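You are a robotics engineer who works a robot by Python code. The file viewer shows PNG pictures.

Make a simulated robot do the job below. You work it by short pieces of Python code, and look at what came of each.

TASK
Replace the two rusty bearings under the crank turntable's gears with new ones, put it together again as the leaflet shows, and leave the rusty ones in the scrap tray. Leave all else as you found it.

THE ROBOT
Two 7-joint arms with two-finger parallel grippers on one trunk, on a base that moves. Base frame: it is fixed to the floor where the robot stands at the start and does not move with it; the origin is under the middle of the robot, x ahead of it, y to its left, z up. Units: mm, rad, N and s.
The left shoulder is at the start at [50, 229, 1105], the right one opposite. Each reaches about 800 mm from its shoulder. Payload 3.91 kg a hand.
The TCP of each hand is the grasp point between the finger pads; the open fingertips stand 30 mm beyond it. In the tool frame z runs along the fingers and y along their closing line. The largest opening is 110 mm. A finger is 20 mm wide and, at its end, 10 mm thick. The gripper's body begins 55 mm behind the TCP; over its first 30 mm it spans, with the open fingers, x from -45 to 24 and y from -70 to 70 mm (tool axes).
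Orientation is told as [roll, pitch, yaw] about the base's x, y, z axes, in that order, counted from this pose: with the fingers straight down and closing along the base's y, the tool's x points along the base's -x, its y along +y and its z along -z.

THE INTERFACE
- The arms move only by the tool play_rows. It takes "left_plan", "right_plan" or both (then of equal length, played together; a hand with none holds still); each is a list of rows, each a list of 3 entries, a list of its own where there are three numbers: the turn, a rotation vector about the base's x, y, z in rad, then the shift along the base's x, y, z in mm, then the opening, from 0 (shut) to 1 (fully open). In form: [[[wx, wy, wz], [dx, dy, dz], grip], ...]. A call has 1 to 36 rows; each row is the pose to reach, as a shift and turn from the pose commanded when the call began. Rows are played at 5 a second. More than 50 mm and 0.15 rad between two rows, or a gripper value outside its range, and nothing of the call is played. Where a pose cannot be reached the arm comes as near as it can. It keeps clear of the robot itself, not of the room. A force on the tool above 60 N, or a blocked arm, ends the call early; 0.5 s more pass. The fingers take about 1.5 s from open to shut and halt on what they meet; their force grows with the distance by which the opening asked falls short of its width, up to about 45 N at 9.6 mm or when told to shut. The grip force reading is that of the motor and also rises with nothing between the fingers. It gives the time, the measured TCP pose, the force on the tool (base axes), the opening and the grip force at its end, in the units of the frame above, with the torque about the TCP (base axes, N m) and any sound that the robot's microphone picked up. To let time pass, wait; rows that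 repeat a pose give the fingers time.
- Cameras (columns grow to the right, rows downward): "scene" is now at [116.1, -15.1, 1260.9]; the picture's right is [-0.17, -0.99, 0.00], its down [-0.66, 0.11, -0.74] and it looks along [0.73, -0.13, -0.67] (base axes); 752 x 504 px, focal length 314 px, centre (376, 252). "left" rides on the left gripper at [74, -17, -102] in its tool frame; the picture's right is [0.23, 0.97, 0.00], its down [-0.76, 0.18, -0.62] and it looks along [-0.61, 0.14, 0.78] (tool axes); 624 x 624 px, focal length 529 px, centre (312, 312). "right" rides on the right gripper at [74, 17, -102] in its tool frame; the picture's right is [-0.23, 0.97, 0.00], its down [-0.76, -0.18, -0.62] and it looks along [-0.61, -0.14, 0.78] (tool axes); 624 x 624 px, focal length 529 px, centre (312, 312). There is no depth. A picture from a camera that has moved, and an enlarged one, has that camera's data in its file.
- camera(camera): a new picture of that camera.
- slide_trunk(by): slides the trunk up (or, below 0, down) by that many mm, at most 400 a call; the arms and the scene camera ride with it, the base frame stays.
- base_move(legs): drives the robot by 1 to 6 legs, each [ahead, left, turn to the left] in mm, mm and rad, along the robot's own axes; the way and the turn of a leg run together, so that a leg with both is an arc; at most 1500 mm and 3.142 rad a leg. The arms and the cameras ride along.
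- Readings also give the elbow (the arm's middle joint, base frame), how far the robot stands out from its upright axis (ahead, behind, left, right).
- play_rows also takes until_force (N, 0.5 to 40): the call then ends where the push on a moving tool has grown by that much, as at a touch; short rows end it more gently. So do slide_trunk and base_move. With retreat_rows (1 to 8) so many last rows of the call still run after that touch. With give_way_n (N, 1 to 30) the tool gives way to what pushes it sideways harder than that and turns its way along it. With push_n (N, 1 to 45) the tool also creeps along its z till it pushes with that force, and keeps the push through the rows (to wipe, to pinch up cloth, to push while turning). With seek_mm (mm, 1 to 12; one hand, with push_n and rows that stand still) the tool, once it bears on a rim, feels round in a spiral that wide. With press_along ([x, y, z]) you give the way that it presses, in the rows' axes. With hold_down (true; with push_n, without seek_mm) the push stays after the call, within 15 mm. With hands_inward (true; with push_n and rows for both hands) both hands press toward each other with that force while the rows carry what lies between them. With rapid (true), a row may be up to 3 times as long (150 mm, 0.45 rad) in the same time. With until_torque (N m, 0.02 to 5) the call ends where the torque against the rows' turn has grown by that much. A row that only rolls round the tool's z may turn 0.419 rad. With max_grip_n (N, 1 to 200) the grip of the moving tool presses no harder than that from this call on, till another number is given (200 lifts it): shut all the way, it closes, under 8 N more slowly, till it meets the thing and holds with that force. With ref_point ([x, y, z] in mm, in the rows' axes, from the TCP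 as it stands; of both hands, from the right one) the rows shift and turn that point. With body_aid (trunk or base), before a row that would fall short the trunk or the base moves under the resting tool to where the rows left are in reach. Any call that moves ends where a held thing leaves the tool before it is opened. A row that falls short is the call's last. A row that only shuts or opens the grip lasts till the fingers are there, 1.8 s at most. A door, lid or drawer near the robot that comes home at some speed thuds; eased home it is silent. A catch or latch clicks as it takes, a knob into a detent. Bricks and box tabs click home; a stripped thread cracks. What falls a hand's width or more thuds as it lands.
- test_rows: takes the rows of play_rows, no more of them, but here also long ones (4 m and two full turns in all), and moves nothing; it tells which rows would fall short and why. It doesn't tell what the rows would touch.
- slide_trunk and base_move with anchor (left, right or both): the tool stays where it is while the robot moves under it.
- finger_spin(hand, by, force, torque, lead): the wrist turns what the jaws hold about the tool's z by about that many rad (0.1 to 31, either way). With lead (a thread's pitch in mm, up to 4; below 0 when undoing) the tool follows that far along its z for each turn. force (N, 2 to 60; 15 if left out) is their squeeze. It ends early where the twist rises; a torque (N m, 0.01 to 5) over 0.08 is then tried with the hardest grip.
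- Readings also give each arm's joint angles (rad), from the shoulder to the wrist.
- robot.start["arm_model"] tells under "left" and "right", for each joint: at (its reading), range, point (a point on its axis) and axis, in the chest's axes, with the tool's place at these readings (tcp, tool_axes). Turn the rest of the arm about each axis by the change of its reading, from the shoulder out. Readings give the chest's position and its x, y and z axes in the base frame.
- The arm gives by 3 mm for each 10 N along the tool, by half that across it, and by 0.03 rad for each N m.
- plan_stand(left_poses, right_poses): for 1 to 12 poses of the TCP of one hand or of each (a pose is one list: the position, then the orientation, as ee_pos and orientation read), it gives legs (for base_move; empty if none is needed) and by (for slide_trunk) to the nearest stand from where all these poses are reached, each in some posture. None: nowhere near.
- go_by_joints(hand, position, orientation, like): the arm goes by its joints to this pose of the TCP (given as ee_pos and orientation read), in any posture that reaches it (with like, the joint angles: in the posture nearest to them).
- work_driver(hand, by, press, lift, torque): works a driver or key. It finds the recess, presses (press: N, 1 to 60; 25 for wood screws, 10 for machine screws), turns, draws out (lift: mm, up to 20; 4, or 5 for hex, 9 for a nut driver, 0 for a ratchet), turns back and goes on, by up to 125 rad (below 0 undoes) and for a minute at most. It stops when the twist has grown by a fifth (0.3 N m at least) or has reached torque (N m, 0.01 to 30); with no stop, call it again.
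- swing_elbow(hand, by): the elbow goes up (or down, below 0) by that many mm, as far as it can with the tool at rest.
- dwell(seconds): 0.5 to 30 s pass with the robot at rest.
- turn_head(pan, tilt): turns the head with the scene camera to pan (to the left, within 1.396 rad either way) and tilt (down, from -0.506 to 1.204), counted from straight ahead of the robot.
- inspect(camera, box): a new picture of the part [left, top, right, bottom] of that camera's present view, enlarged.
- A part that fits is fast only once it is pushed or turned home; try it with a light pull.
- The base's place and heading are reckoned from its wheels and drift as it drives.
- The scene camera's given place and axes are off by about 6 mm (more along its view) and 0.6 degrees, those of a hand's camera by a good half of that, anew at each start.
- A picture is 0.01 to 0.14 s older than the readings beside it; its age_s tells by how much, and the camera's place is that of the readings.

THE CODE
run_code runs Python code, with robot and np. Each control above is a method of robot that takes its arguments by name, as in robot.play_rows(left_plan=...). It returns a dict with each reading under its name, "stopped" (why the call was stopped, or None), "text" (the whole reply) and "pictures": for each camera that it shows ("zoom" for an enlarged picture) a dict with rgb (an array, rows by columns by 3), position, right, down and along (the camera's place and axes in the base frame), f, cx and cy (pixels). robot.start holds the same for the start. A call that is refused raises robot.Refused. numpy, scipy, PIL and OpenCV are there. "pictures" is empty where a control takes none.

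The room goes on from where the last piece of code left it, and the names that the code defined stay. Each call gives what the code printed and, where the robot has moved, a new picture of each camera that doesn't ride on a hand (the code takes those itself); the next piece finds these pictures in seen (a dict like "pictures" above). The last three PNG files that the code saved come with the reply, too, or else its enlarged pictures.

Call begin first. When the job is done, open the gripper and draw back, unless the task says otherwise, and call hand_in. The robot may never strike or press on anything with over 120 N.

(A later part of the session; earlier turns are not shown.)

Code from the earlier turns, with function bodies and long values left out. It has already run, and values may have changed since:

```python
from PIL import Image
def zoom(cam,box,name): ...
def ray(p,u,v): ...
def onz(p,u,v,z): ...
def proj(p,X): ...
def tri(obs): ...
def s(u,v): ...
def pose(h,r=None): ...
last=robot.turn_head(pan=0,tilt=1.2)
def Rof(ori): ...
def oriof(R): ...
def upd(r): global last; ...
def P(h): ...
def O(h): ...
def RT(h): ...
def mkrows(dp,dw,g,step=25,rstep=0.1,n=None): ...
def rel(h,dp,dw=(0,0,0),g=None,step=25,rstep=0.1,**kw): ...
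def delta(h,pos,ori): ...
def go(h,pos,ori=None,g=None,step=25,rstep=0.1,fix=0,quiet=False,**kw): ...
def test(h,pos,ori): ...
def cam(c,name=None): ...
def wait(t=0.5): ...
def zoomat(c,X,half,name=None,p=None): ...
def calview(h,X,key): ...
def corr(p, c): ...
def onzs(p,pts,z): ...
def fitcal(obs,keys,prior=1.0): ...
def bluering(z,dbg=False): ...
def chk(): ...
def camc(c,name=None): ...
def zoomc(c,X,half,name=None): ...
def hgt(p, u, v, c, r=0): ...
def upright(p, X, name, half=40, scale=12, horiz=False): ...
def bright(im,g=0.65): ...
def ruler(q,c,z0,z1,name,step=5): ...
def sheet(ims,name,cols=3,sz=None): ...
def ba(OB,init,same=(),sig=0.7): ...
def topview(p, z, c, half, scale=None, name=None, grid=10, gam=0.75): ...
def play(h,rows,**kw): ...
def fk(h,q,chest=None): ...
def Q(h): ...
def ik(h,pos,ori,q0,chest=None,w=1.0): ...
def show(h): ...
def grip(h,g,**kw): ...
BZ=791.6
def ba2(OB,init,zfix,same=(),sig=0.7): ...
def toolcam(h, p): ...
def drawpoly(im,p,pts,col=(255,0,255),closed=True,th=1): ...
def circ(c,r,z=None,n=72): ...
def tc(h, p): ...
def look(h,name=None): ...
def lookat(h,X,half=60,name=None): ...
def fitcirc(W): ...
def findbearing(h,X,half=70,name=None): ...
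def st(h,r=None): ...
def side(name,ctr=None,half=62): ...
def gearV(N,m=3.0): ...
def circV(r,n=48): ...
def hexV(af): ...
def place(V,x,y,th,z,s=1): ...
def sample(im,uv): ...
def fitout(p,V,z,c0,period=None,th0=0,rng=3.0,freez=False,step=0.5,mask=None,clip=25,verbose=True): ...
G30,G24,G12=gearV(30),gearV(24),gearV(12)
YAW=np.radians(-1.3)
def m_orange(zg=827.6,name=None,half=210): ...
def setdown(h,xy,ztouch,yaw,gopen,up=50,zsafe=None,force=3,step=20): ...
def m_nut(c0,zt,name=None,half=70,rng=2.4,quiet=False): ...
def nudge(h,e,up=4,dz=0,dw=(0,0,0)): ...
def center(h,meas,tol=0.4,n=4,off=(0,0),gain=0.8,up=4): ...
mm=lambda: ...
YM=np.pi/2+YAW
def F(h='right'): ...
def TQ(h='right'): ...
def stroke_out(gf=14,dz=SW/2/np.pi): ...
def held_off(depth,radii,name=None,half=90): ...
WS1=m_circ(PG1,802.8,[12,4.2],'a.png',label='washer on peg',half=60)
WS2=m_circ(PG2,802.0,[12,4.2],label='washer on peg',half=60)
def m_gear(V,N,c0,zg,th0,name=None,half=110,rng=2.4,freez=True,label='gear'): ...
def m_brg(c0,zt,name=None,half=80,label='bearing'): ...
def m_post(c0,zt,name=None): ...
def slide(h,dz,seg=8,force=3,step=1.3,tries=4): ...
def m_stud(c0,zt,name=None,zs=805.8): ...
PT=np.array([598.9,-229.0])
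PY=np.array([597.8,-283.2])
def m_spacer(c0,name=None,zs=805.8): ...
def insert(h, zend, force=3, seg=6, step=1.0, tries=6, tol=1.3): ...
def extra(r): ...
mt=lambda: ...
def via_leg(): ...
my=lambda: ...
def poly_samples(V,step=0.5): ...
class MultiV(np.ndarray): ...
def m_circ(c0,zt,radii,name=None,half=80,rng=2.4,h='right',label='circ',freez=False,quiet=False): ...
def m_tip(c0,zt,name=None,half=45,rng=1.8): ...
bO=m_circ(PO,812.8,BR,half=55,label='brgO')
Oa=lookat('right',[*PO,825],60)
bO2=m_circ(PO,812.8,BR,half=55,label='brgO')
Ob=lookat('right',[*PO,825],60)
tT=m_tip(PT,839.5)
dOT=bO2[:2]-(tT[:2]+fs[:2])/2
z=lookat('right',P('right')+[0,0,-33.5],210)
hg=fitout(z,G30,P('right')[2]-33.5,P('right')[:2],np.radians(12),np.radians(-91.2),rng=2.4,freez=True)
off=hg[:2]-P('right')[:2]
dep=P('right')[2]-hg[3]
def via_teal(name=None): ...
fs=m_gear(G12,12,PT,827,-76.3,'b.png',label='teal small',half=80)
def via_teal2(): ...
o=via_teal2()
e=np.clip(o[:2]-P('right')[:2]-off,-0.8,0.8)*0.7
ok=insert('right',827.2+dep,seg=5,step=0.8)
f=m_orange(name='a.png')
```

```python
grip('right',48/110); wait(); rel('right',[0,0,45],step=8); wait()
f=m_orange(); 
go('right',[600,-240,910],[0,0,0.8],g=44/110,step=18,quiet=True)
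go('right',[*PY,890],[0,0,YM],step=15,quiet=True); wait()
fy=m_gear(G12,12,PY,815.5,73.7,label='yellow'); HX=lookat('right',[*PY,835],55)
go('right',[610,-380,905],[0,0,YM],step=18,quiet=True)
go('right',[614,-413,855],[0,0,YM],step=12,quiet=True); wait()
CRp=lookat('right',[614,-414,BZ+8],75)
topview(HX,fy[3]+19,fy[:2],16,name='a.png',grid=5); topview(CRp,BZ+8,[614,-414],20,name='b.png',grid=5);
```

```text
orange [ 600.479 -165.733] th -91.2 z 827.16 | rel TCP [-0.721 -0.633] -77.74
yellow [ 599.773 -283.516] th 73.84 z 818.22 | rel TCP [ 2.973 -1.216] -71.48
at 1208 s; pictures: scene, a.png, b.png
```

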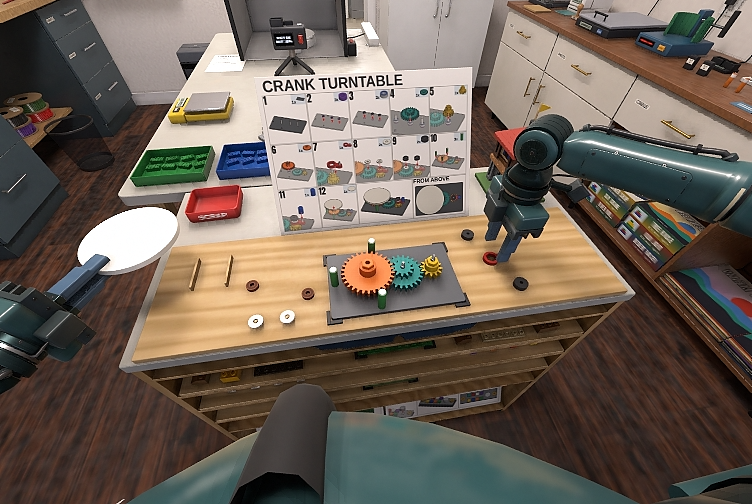

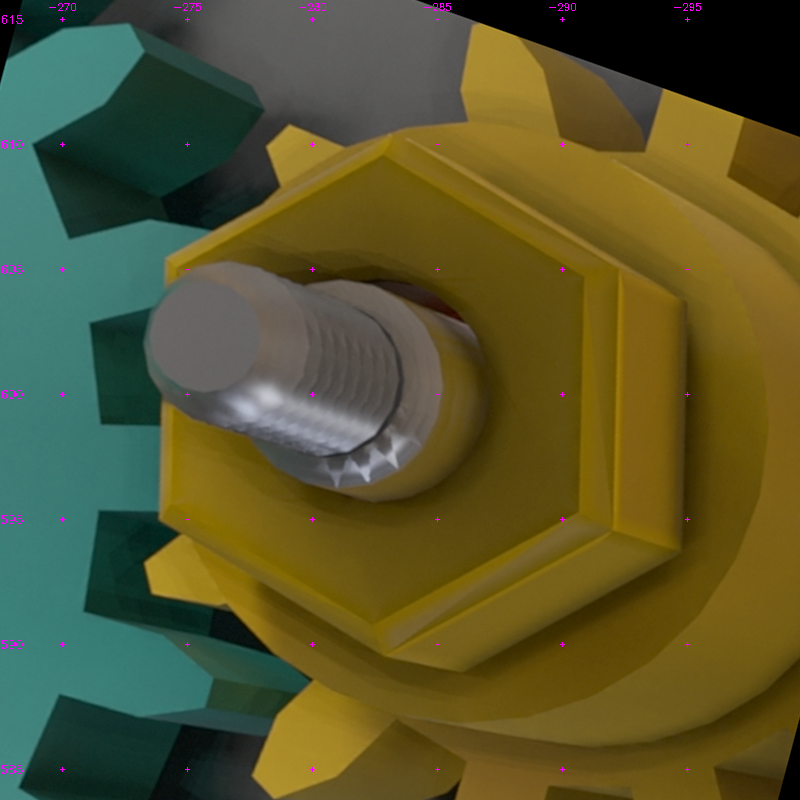

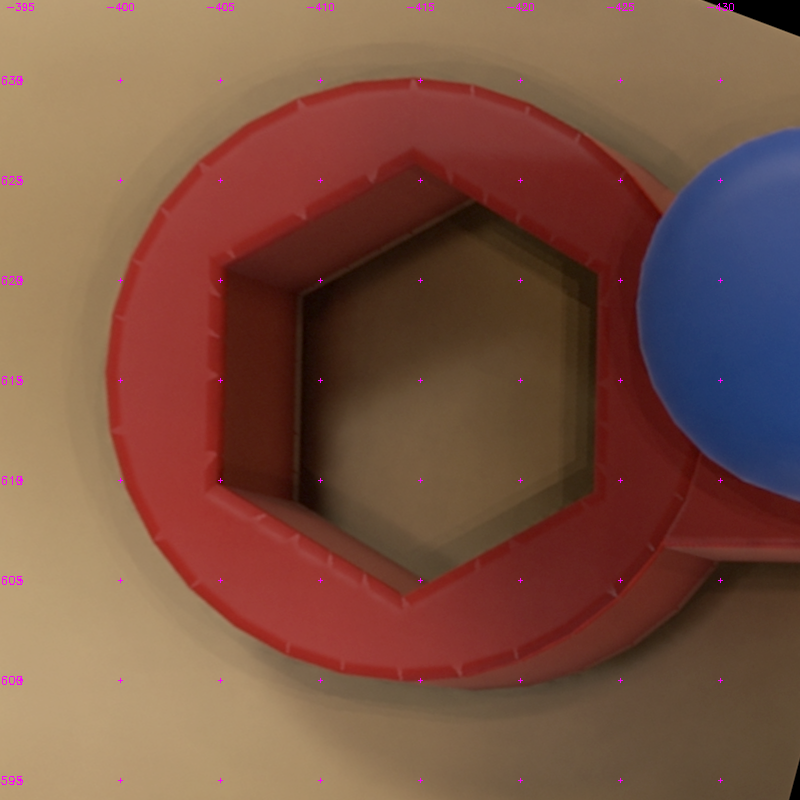

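```python
CRV=MultiV([circV(14.9),hexV(18.8)])
def m_crank(c0,zt,name=None,half=85):
    z=lookat('right',[*c0[:2],zt],half); f=fitout(z,CRV,zt,c0,np.radians(8),YAW,rng=1.8,verbose=False)
    if name:
        im=bright(z['rgb']).copy()
        for v in CRV.parts: drawpoly(im,z,place(v,*f))
        Image.fromarray(im).save(name)
    print('crank',f[:2],'th',round(np.degrees(f[2]),2),'| rel TCP',f[:2]-P('right')[:2]); return f
c0=[615.1,-414.4]
f=m_crank(c0,BZ+8); e=f[:2]-P('right')[:2]
rel('right',[e[0],e[1],828-P('right')[2]],step=4,until_force=2.5); wait()
f=center('right',lambda:m_crank(c0,BZ+8),tol=0.6,n=3,up=3)
rel('right',[0,0,-8],step=0.8,until_force=2); wait(); st('right')
grip('right',0.0,max_grip_n=28); wait(); st('right')
rel('right',[0,0,15],step=4); rel('right',[0,0,65],step=12)
go('right',[*PY,898],[0,0,YM],step=15,quiet=True); wait()
hc=m_crank(P('right')[:2],P('right')[2]-22,'a.png',half=100); off=hc[:2]-P('right')[:2]
fy=m_gear(G12,12,PY,815.5,73.7,'b.png',label='yellow')
```

```text
crank [ 615.045 -414.433] th -1.13 | rel TCP [1.045 1.267]
crank [ 614.239 -413.045] th -0.73 | rel TCP [ 1.739 -0.345]
crank [ 615.113 -413.786] th -1.11 | rel TCP [ 0.013 -1.086]
crank [ 615.041 -412.956] th -1.32 | rel TCP [-0.559 -1.056]
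crank [ 615.858 -413.093] th -0.98 | rel TCP [-1.042  0.507]
right pos [615.1, -413.4, 823.2] ori [-0.004, 0.0, 1.546] F [0.11, 0.12, -0.06] T [-0.01, 0.01, 0.01] open 44.0 gf 0.1
right pos [616.1, -413.2, 822.4] ori [0.003, -0.003, 1.551] F [-0.73, 0.7, 2.06] T [-0.01, 0.05, -0.01] open 30.8 gf 24.6
crank [ 597.62  -282.619] th -3.24 | rel TCP [ 0.32  -1.019]
yellow [ 599.124 -285.093] th 73.77 z 815.26 | rel TCP [ 1.824 -3.493] -79.54
at 1225 s; pictures: scene, a.png, b.png
```

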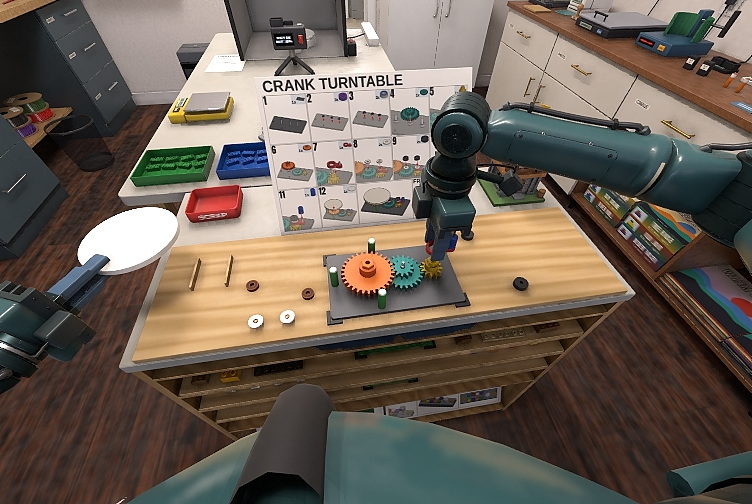

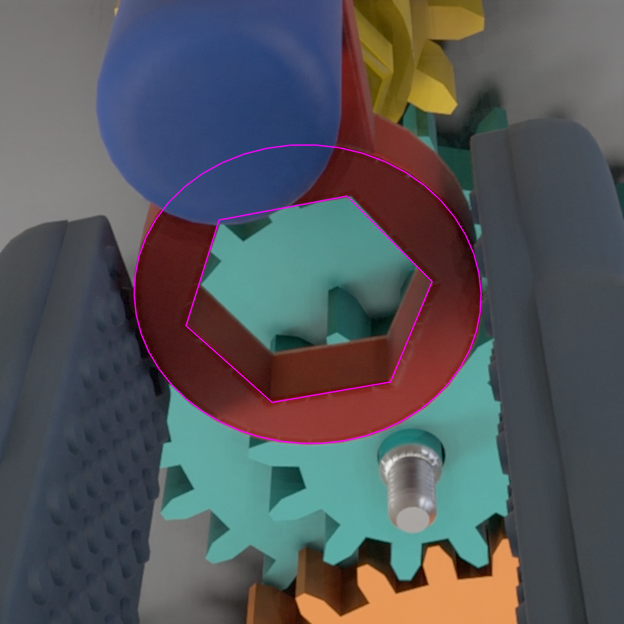

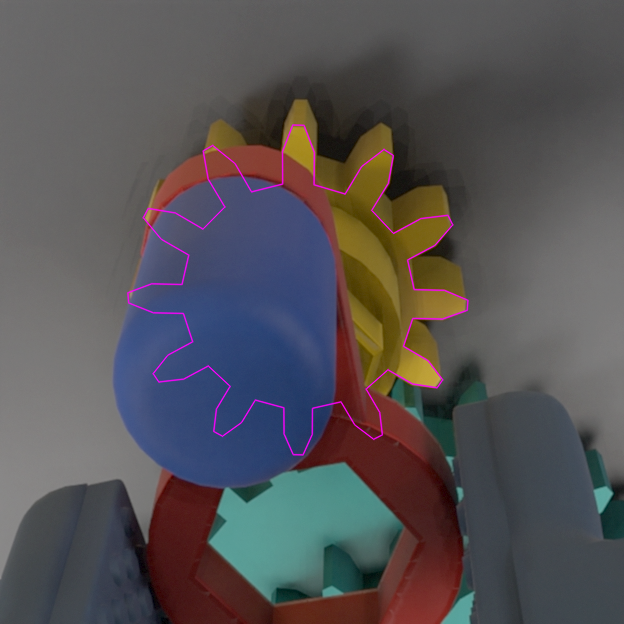

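```python
e=fy[:2]-P('right')[:2]-off
rel('right',[e[0],e[1],0],[0,0,np.radians(2.0)]); rel('right',[0,0,871.6-P('right')[2]],step=4,until_force=2.5); wait(); st('right')
hc=m_crank(P('right')[:2],P('right')[2]-22,'a.png',half=100); off=hc[:2]-P('right')[:2]
t=m_tip(PY,849.6,'b.png'); fy=m_gear(G12,12,PY,815.5,73.7,'c.png',label='yellow')
```

```text
right pos [599.3, -283.8, 873.4] ori [0.001, -0.002, 1.578] F [0.06, 0.26, 0.08] T [0.01, 0.0, -0.02] open 30.8 gf 25.1
crank [ 599.61  -284.811] th -2.35 | rel TCP [ 0.31  -1.011]
stud tip [ 598.456 -283.422] 849.6 | rel TCP [-0.844  0.378] -23.8
yellow [ 598.799 -283.814] th 73.44 z 815.96 | rel TCP [-0.501 -0.014] -57.44
at 1227 s; pictures: scene, a.png, b.png, c.png
```

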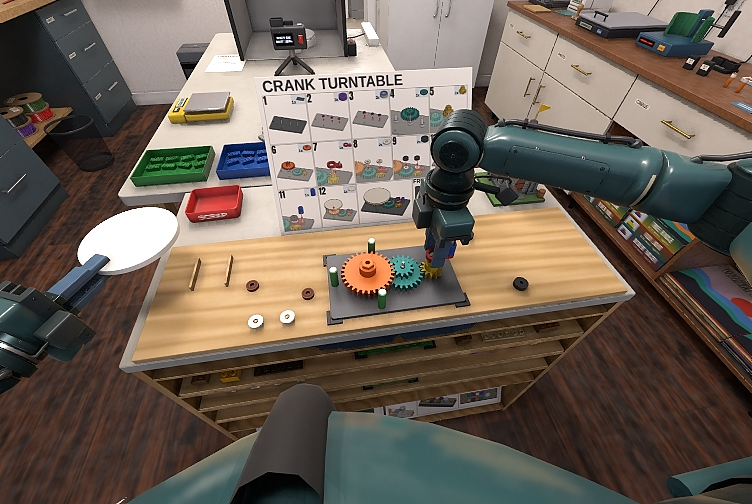

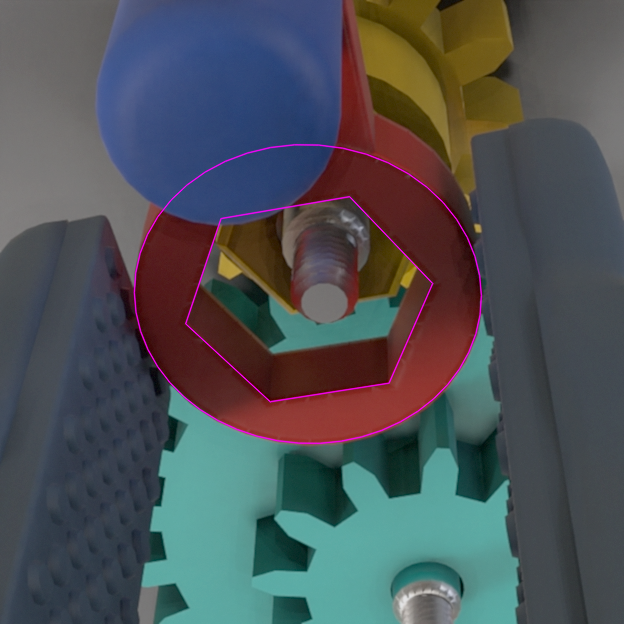

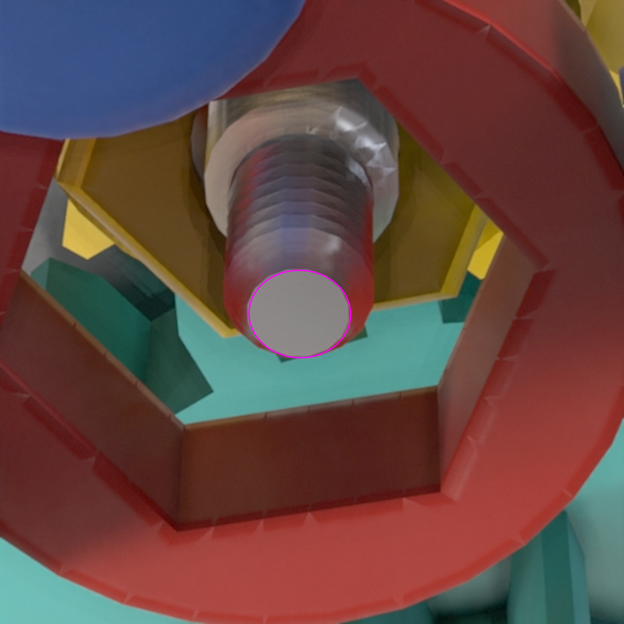

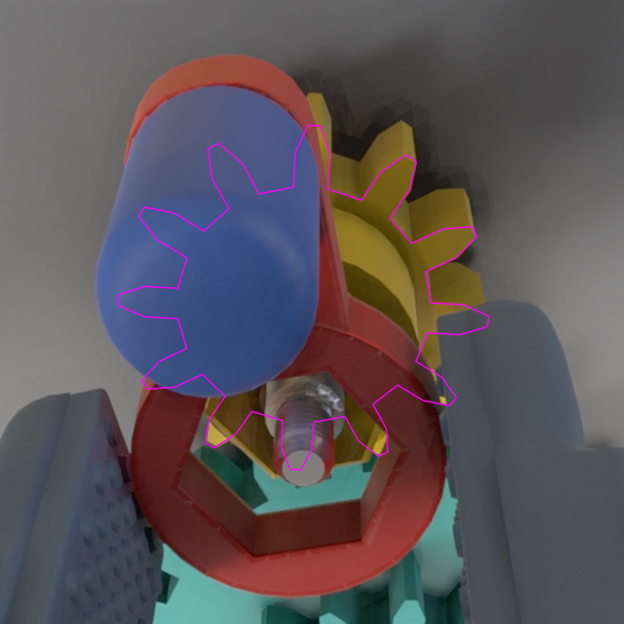

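```python
rel('right',[0,0,0],[0,0,np.radians(0.5)]); 
f=center('right',lambda:m_tip(PY,849.6),off=off+[-0.2,0.2],tol=0.5,n=4,up=3)
ok=insert('right',858,seg=5,step=0.8); print(ok); st('right')
lookat('right',P('right')+[0,-3,-22],110,'a.png'); zoom('scene',[395,235,475,289],'b.png');
```

```text
stud tip [ 598.445 -283.597] 849.6 | rel TCP [-0.855  0.303] -23.7
stud tip [ 596.887 -282.805] 849.6 | rel TCP [0.187 0.495] -24.7
stud tip [ 598.452 -282.815] 849.6 | rel TCP [0.752 0.585] -25.0
stud tip [ 598.197 -283.181] 849.6 | rel TCP [ 0.197 -1.781] -24.8
stud tip [ 598.844 -282.305] 849.6 | rel TCP [-0.356 -1.205] -25.6
   [ 600.3 -281.   868.9] [ 0.  -1.   0.1] [-0.47 -0.27  0.02] 
   > stopped in row 5 (right hand): touch
   [ 599.6 -283.6  865.5] [-0.2  0.5  0.6] [-0.27 -0.13  0.33] touch
   > stopped in row 4 (right hand): touch
   [ 599.6 -283.5  865.5] [-0.1 -0.2  1.2] [-0.07 -0.19  0.36] touch
   > stopped in row 4 (right hand): touch
   [ 599.7 -283.2  865.5] [-0.2  0.4  0.7] [ 0.32 -0.21  0.35] touch
   > stopped in row 3 (right hand): touch
   [ 600.1 -282.   866.6] [-0.6 -0.3  0.6] [0.47 0.53 0.55] touch
   > stopped in row 5 (right hand): touch
   [ 600.1 -282.1  866.6] [-0.3 -0.1  0.6] [-0.27 -0.04  0.59] touch
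   > stopped in row 4 (right hand): touch
   [ 600.1 -282.   866.6] [-0.3 -0.4  0.1] [-0.36  0.05  0.05] touch
False
right pos [600.1, -282.0, 866.6] ori [0.001, 0.0, 1.587] F [-0.36, 0.05, 0.05] T [0.01, 0.01, 0.0] open 30.8 gf 24.7
at 1247 s; pictures: scene, a.png, b.png
```

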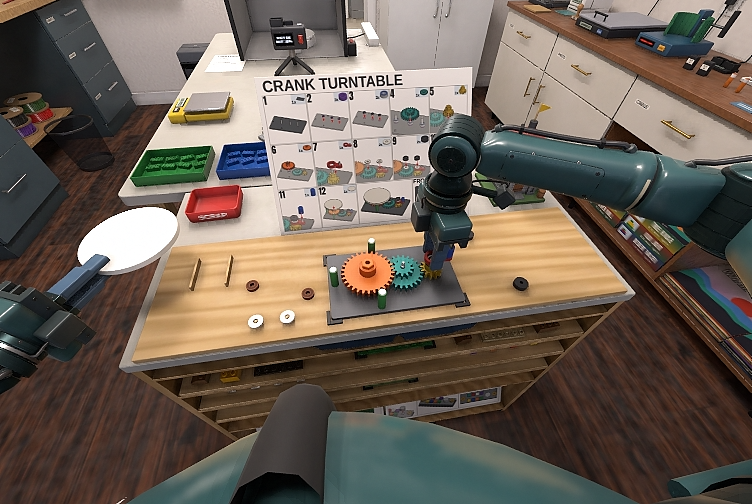

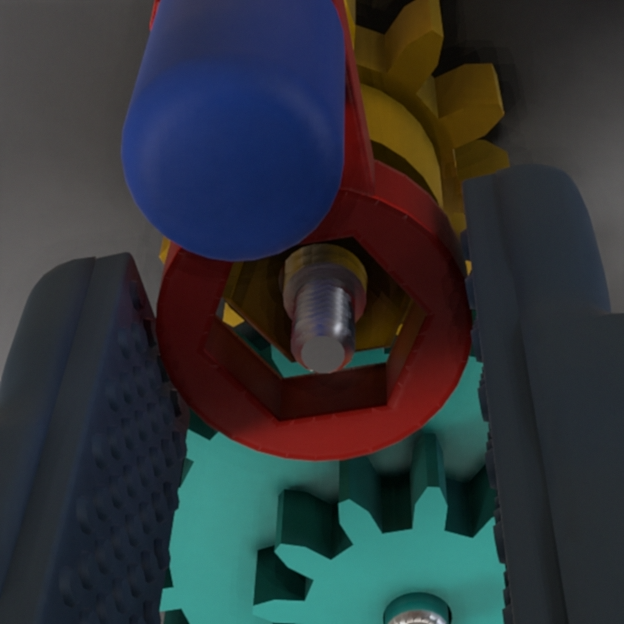

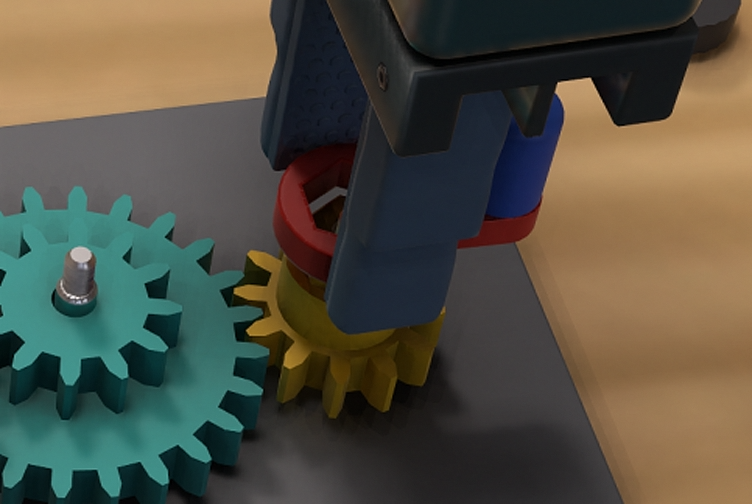

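```python
zc=P('right')[2]-30.2
z=lookat('right',P('right')+[0,0,-28],55)
topview(z,zc,P('right')[:2],15,name='a.png',grid=5,gam=0.5)
t=m_tip(PY,zc+14); hc=m_crank(P('right')[:2],P('right')[2]-22,half=100); print(t[:2]-hc[:2])
```

```text
stud tip [ 599.128 -284.035] 850.4 | rel TCP [-0.972 -2.035] -16.2
crank [ 600.427 -283.043] th -2.15 | rel TCP [ 0.327 -1.043]
[-1.298 -0.991]
at 1247 s; pictures: a.png
```

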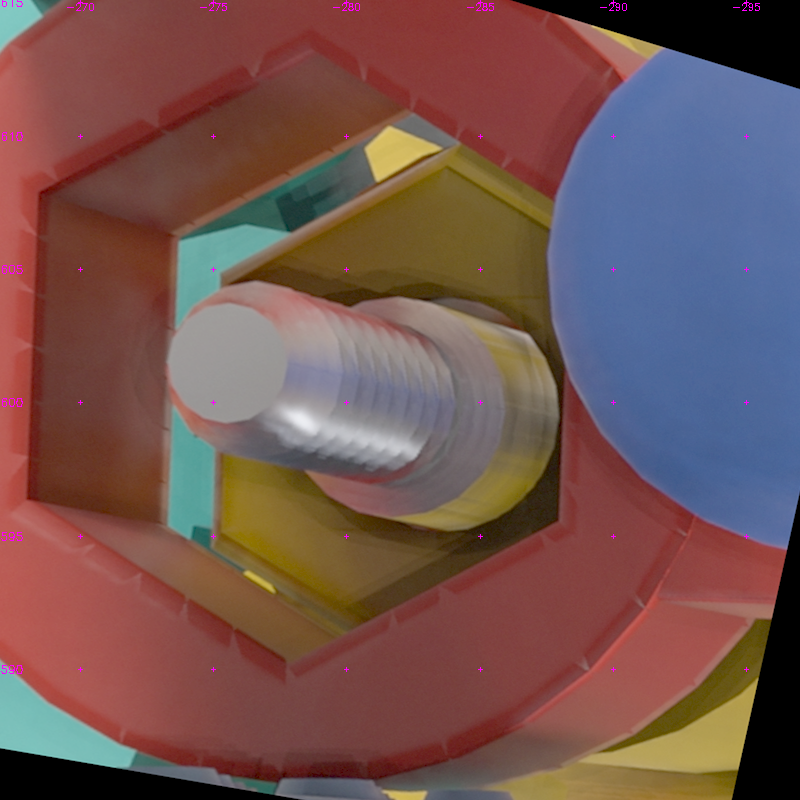

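```python
rel('right',[-1.2,-1.0,0.3]); wait(); st('right')
t=m_tip(PY,P('right')[2]-16.2); print(t[:2]-P('right')[:2]-off)
ok=insert('right',858,seg=5,step=0.8,tries=2); print(ok); st('right')
lookat('right',P('right')+[0,-3,-22],110,'a.png');
```

```text
right pos [598.6, -283.4, 867.1] ori [0.001, 0.0, 1.587] F [-0.37, 0.56, -0.21] T [0.05, 0.02, -0.04] open 30.8 gf 24.6
stud tip [ 599.02  -283.626] 850.9 | rel TCP [ 0.42  -0.226] -16.2
[0.11  0.785]
   [ 597.8 -284.2  862. ] [ 0.   0.7 -1.3] [ 0.52 -0.13  0.11] 
   > stopped in row 7 (right hand): touch
   [ 597.6 -283.1  859.3] [ 0.5 -0.8  0.1] [-0.28 -0.37  0.34] touch
   > stopped in row 4 (right hand): touch
   [ 598.2 -282.1  859. ] [-0.5  0.4  1. ] [-0.02 -0.11 -0.07] touch
True
right pos [598.2, -282.1, 859.0] ori [0.001, 0.0, 1.587] F [-0.02, -0.11, -0.07] T [0.01, 0.03, -0.02] open 30.8 gf 24.8
at 1255 s; pictures: scene, a.png
```

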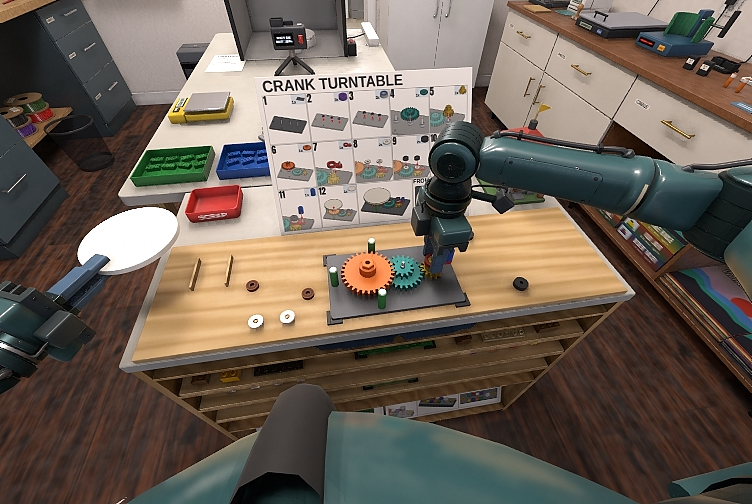

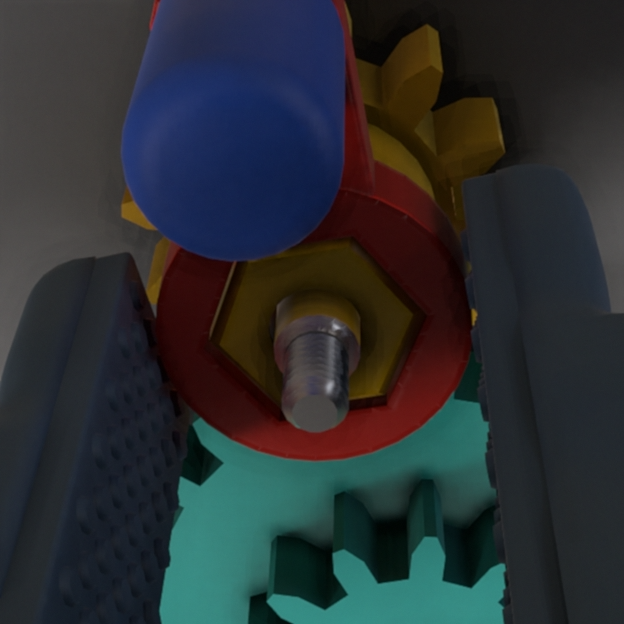

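```python
grip('right',44/110); wait(); rel('right',[0,0,48],step=8); wait()
zoom('scene',[395,235,475,289],'a.png')
WV=[12,4.2]
def pick_washer(c0):
    go('right',[565,-70,905],[0,0,YM],g=34/110,step=18,quiet=True)
    go('right',[*c0[:2],860],[0,0,YM],step=12,quiet=True); wait()
    f=m_circ(c0,802.4,WV,label='washer',half=70); e=f[:2]-P('right')[:2]; assert np.linalg.norm(e)<5
    rel('right',[e[0],e[1],829-P('right')[2]],step=4,until_force=2.5); wait()
    f=center('right',lambda:m_circ(c0,802.4,WV,label='washer',half=85),tol=0.7,n=3,up=3)
    # height from the picture: the washer is 24 mm wide
    f=m_circ(c0,802.4,WV,label='washer z',half=85,freez=True)
    grip('right',0.0,max_grip_n=15); wait(); st('right')
    r=rel('right',[0,0,12],step=1.2,until_force=2.5); wait(); st('right')
    assert not r['stopped'] and 22<last['right_opening']<24.5
    rel('right',[0,0,62],step=12); wait()
    f=m_circ(P('right'),P('right')[2]-27,WV,'b.png',label='held',half=85,freez=True)
    return f[:2]-P('right')[:2],P('right')[2]-f[3]
off,dep=pick_washer(WS2)
```

```text
washer [547.255  28.507] 802.4 | rel TCP [ 0.155 -0.293] -57.2
washer [547.859  29.495] 802.4 | rel TCP [0.159 0.595] -27.5
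washer z [547.726  28.981] 803.32 | rel TCP [0.026 0.081] -26.58
right pos [548.0, 28.8, 829.8] ori [0.004, 0.002, 1.551] F [0.05, 0.08, 0.35] T [0.02, -0.02, -0.01] open 22.8 gf 13.1
right pos [548.0, 28.1, 841.6] ori [0.004, 0.002, 1.551] F [0.38, 0.17, 0.19] T [0.0, -0.02, -0.02] open 22.8 gf 12.8
held [547.201  30.49 ] 876.78 | rel TCP [0.201 0.39 ] -26.82
at 1273 s; pictures: scene, a.png, b.png
```

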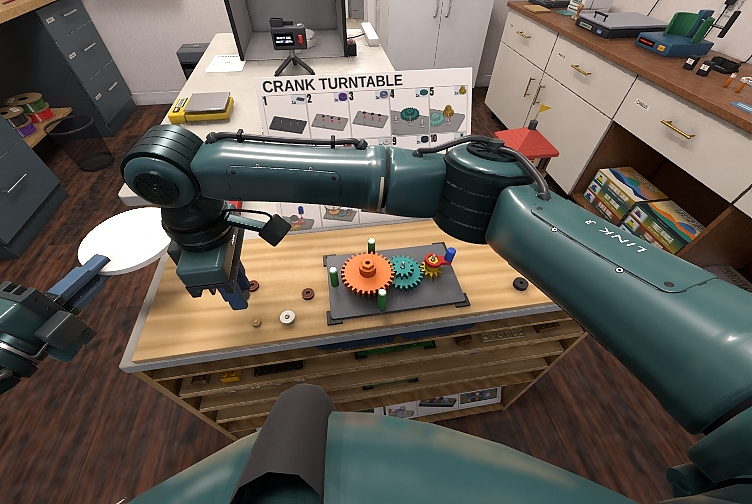

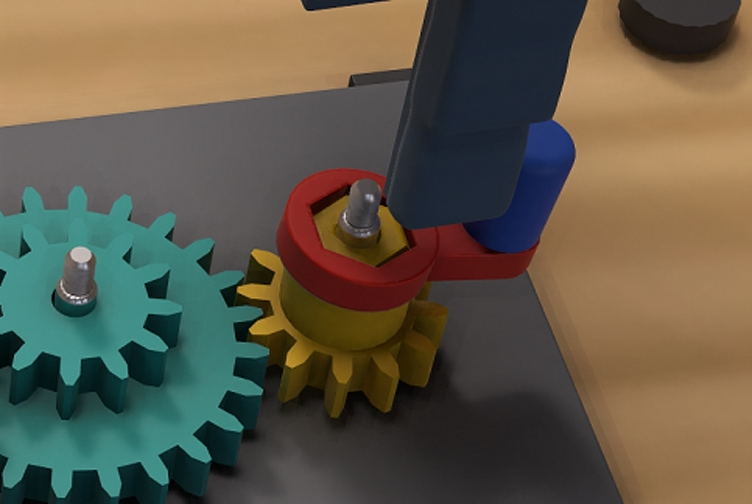

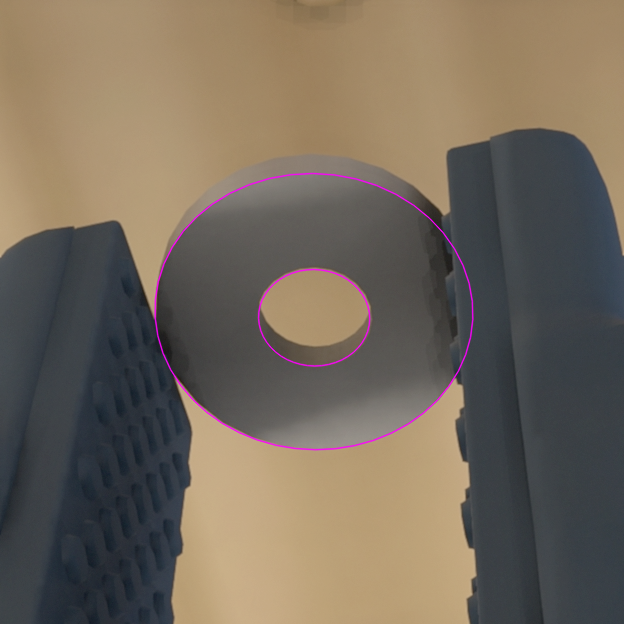

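```python
def put_washer(c0,ztip,zseat,off,dep):
    go('right',[570,-80,905],[0,0,YM],step=18,quiet=True)
    go('right',[c0[0],c0[1],max(905,ztip+58)],[0,0,YM],step=18,quiet=True); wait()
    t=m_tip(c0,ztip,'a.png'); e=t[:2]-P('right')[:2]-off; assert np.linalg.norm(e)<5
    rel('right',[e[0],e[1],0]); rel('right',[0,0,ztip+33-P('right')[2]],step=5,until_force=2.5); wait()
    r=rel('right',[0,0,ztip+dep-0.5-P('right')[2]],step=1,until_force=2); wait(); st('right')
    if r['stopped']: return False
    for i in range(3):
        t=m_tip(P('right')[:2]+off,ztip,'b.png'); e=t[:2]-P('right')[:2]-off; print(e)
        if np.linalg.norm(e)<0.45 or np.linalg.norm(e)>2.2: break
        rel('right',[e[0]*0.7,e[1]*0.7,0]); wait()
    ok=insert('right',zseat+30,force=2.5,seg=5,step=0.7,tries=3); st('right')
    lookat('right',P('right')+[0,0,-25],90,'c.png')
    return ok
ok=put_washer(PT,839.5,826.3,off,dep); print(ok)
```

```text
stud tip [ 600.264 -229.817] 839.5 | rel TCP [2.464 1.583] -66.0
   > stopped in row 7 (right hand): touch
right pos [600.7, -228.4, 866.5] ori [0.002, 0.01, 1.552] F [-0.58, -1.31, 0.68] T [-0.05, 0.06, 0.03] open 22.8 gf 13.4
False
at 1283 s; pictures: scene, a.png
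```

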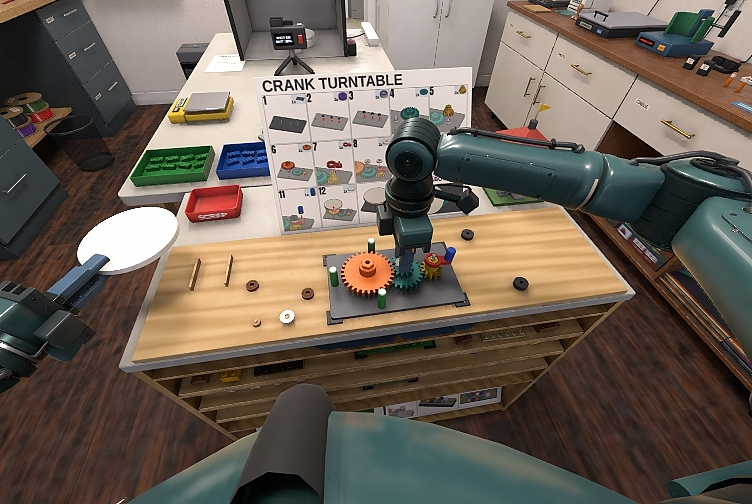

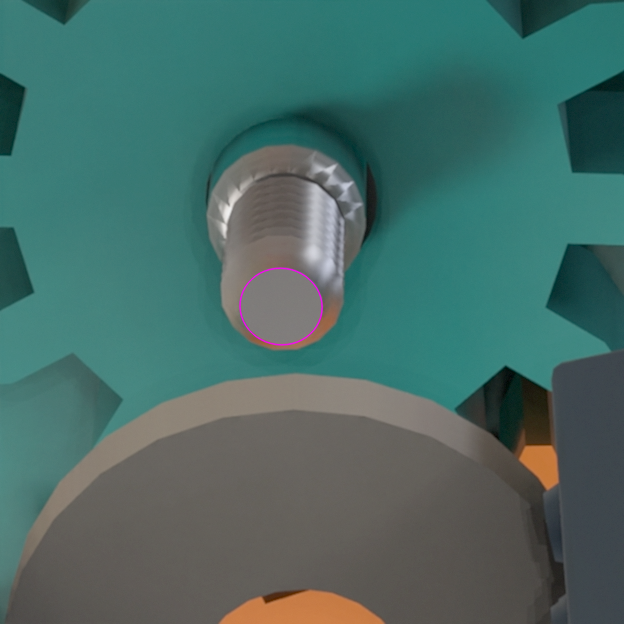

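```python
f=m_circ(P('right'),P('right')[2]-dep,WV,'a.png',label='held',half=85)
t=m_tip(P('right')[:2]+off,839.5,'b.png'); print(t[:2]-f[:2])
```

```text
held [ 600.994 -228.277] 839.68 | rel TCP [0.294 0.123] -26.82
stud tip [ 600.448 -229.025] 839.5 | rel TCP [-0.252 -0.625] -27.0
[-0.546 -0.748]
at 1283 s; pictures: a.png, b.png
```

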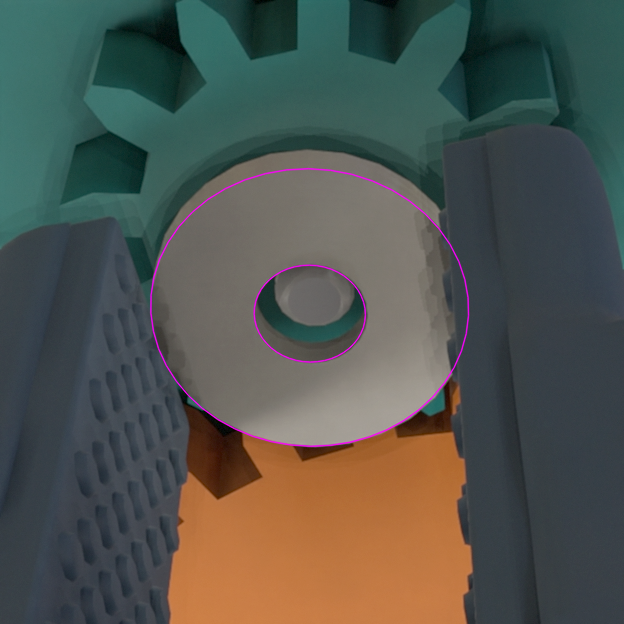

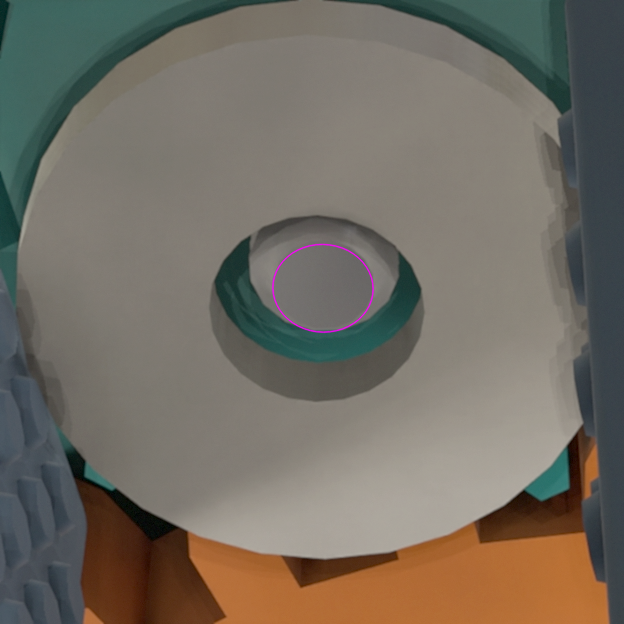

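```python
rel('right',[-0.6,-1.1,0]); wait(); st('right')
ok=insert('right',856.3,force=2.5,seg=5,step=0.7,tries=3); st('right'); print(ok)
lookat('right',P('right')+[0,0,-25],90,'c.png');
```

```text
right pos [599.4, -228.7, 866.7] ori [0.001, 0.005, 1.555] F [0.02, -0.1, -0.01] T [0.02, -0.01, 0.04] open 22.8 gf 12.8
   [ 600.  -230.7  862.2] [0.1 0.3 1.4] [-0.18  0.01 -0.02] 
   > stopped in row 7 (right hand): touch
   [ 599.7 -229.1  860. ] [-0.3  0.   0.8] [ 0.22 -0.41  0.45] touch
   > stopped in row 8 (right hand): touch
   [ 599.4 -229.6  857.1] [ 0.5  0.2 -0.6] [-1.82  0.57  0.29] touch
right pos [599.4, -229.6, 857.1] ori [0.005, 0.004, 1.552] F [-1.82, 0.57, 0.29] T [0.01, 0.04, -0.01] open 22.8 gf 12.8
True
at 1291 s; pictures: scene, c.png
```

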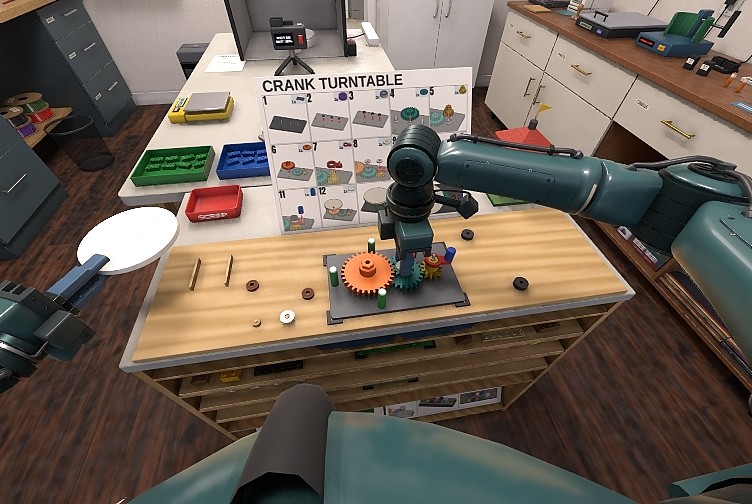

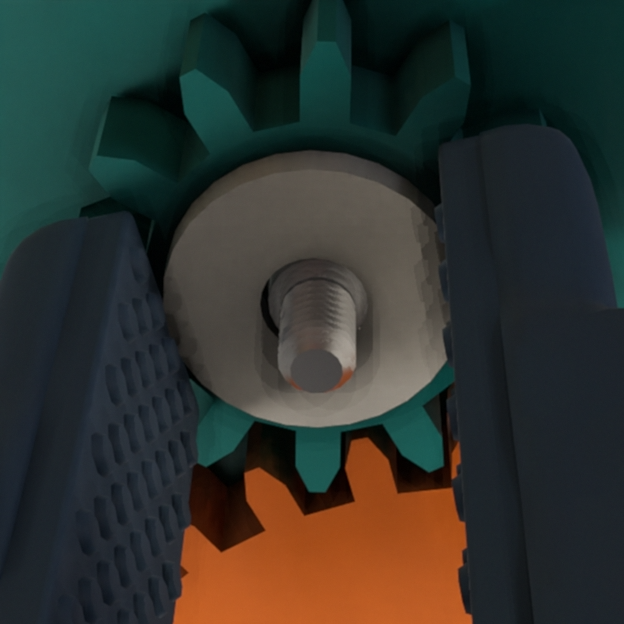

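```python
grip('right',32/110); wait(); rel('right',[0,0,48],step=8); wait()
off,dep=pick_washer(WS1)
def put_washer(c0,ztip,zseat,off,dep):
    go('right',[570,-80,908],[0,0,YM],step=18,quiet=True)
    go('right',[c0[0],c0[1],max(908,ztip+60)],[0,0,YM],step=18,quiet=True); wait()
    t=m_tip(c0,ztip,'a.png'); e=t[:2]-P('right')[:2]-off; assert np.linalg.norm(e)<5
    rel('right',[e[0],e[1],0]); rel('right',[0,0,ztip+33-P('right')[2]],step=5,until_force=2.5); wait()
    r=rel('right',[0,0,ztip+dep-0.5-P('right')[2]],step=1,until_force=2); wait(); st('right')
    t=m_tip(P('right')[:2]+off,ztip,'b.png'); e=t[:2]-P('right')[:2]-off; print(e)
    return e
go('right',[570,-80,908],[0,0,YM],step=18,quiet=True)
go('right',[PY[0],PY[1]-0,912],[0,0,YM],step=18,quiet=True); wait()
t=m_tip(PY,849.6,'a.png'); fy=m_gear(G12,12,PY,815.5,73.7,label='yellow'); print(off)
```

```text
washer [547.729 -20.709] 802.4 | rel TCP [-2.571  1.291] -57.4
washer [547.227 -22.414] 802.4 | rel TCP [ 1.827 -0.514] -25.5
washer [548.395 -20.663] 802.4 | rel TCP [0.195 0.937] -25.5
washer [548.006 -21.92 ] 802.4 | rel TCP [-0.394 -1.82 ] -24.8
washer [548.309 -22.363] 802.4 | rel TCP [-0.791  0.537] -25.4
washer z [548.307 -22.356] 802.39 | rel TCP [-0.793  0.544] -25.41
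right pos [549.1, -22.9, 827.7] ori [0.002, 0.004, 1.55] F [-0.21, 0.19, 0.4] T [0.03, -0.05, -0.02] open 22.9 gf 12.9
right pos [548.7, -22.9, 838.5] ori [0.002, 0.004, 1.55] F [0.11, 0.1, 0.02] T [0.03, -0.01, -0.01] open 22.9 gf 13.3
held [548.921 -18.326] 876.7 | rel TCP [0.321 2.074] -25.7
stud tip [ 594.448 -285.081] 849.6 | rel TCP [-1.352 -3.681] -64.0
yellow [ 598.414 -283.06 ] th 72.64 z 815.55 | rel TCP [ 2.614 -1.66 ] -98.05
[0.321 2.074]
at 1317 s; pictures: scene, b.png, a.png
```

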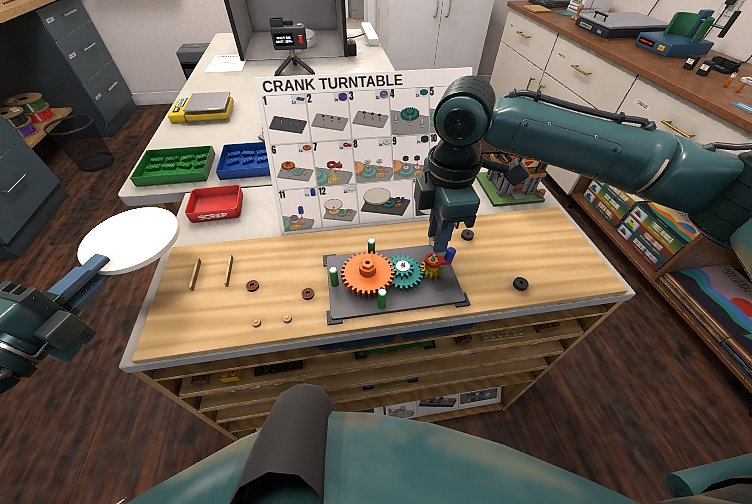

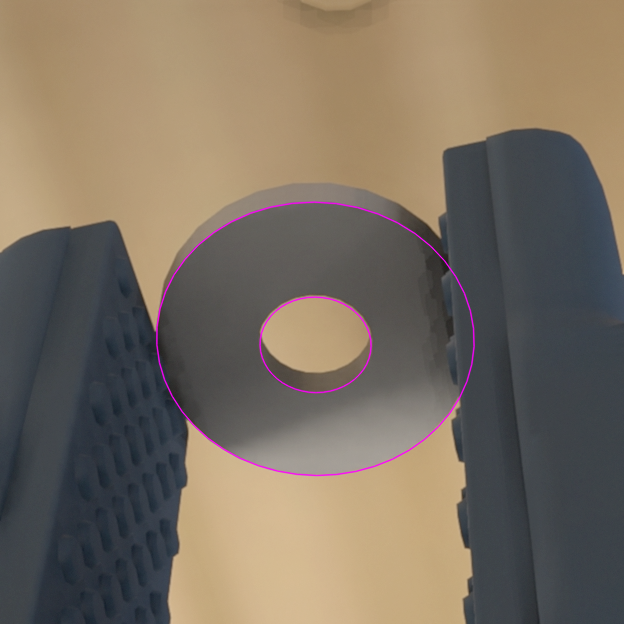

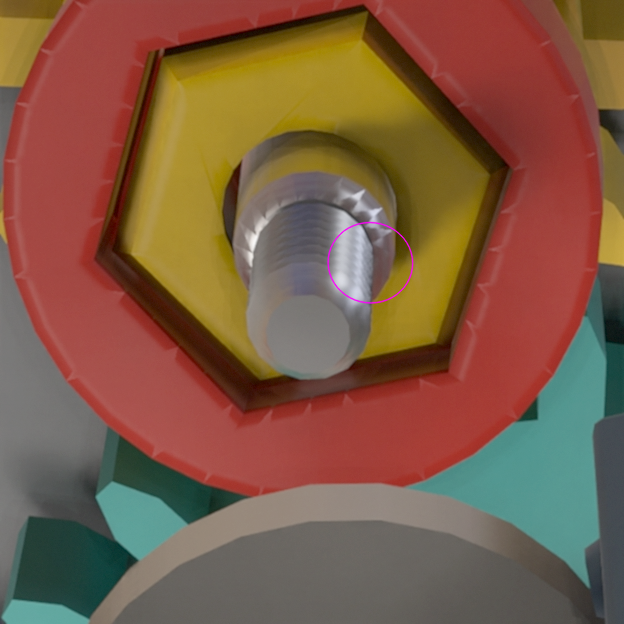

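```python
z=lookat('right',[*PY,849.6],45); t=onz(z,307,335,849.6); print(t,fy[:2])
e=(t[:2]+fy[:2])/2-P('right')[:2]-off
rel('right',[e[0],e[1],0]); rel('right',[0,0,883-P('right')[2]],step=5,until_force=2.5); wait()
r=rel('right',[0,0,849.6+dep-0.5-P('right')[2]],step=1,until_force=2); wait(); st('right')
z=lookat('right',P('right')+[off[0],off[1],-dep],60,'a.png')
```

```text
[ 598.372 -282.388  849.6  ] [ 598.414 -283.06 ]
right pos [598.7, -285.7, 874.6] ori [0.001, 0.009, 1.539] F [-0.05, 0.32, 0.39] T [0.0, 0.01, 0.01] open 22.9 gf 13.8
at 1322 s; pictures: scene, a.png
```

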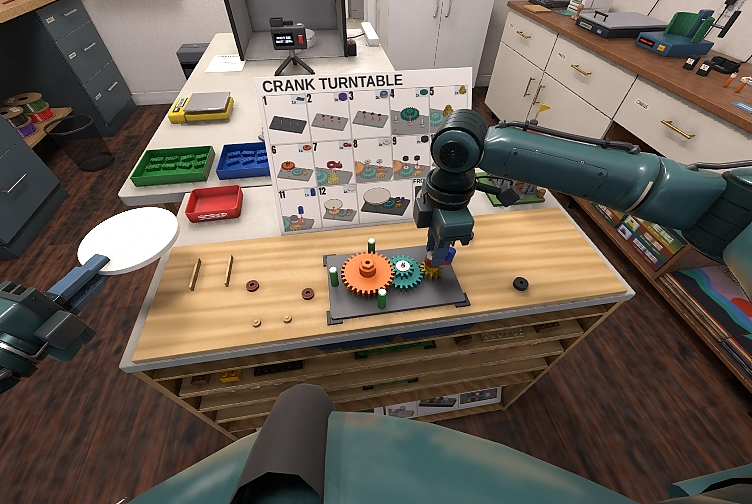

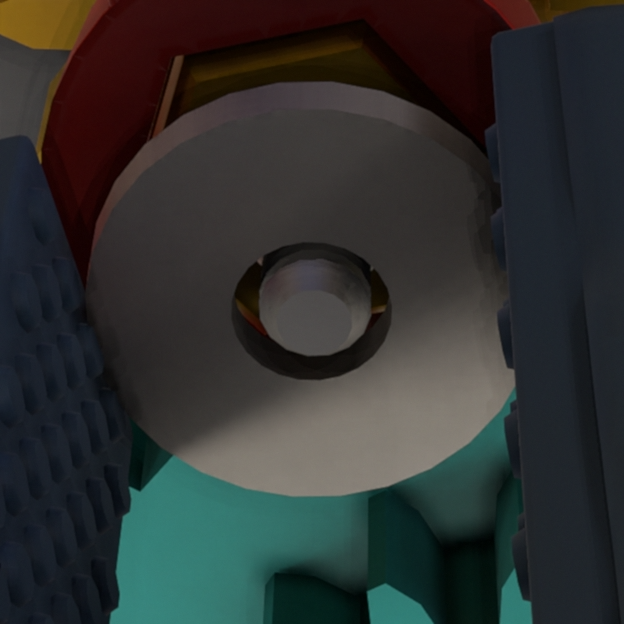

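```python
ok=insert('right',866.5,force=2.5,seg=5,step=0.7,tries=3); st('right'); print(ok)
lookat('right',P('right')+[0,0,-25],90,'a.png')
if ok:
    grip('right',32/110); wait(); lookat('right',P('right')+[0,0,-25],90,'b.png'); rel('right',[0,0,42],step=8); wait()
    zoom('scene',[385,235,475,295],'c.png')
```

```text
[ 598.1 -284.2  870. ] [ 0.  -0.3  0.4] [-0.12  0.35 -0.02] 
   > stopped in row 8 (right hand): touch
   [ 598.4 -285.3  867.5] [ 0.7 -0.7  1.3] [-0.2  -0.73  0.18] touch
right pos [598.4, -285.3, 867.5] ori [0.001, 0.009, 1.539] F [-0.2, -0.73, 0.18] T [0.01, 0.01, 0.02] open 22.9 gf 13.7
True
at 1331 s; pictures: scene, a.png, b.png, c.png
```

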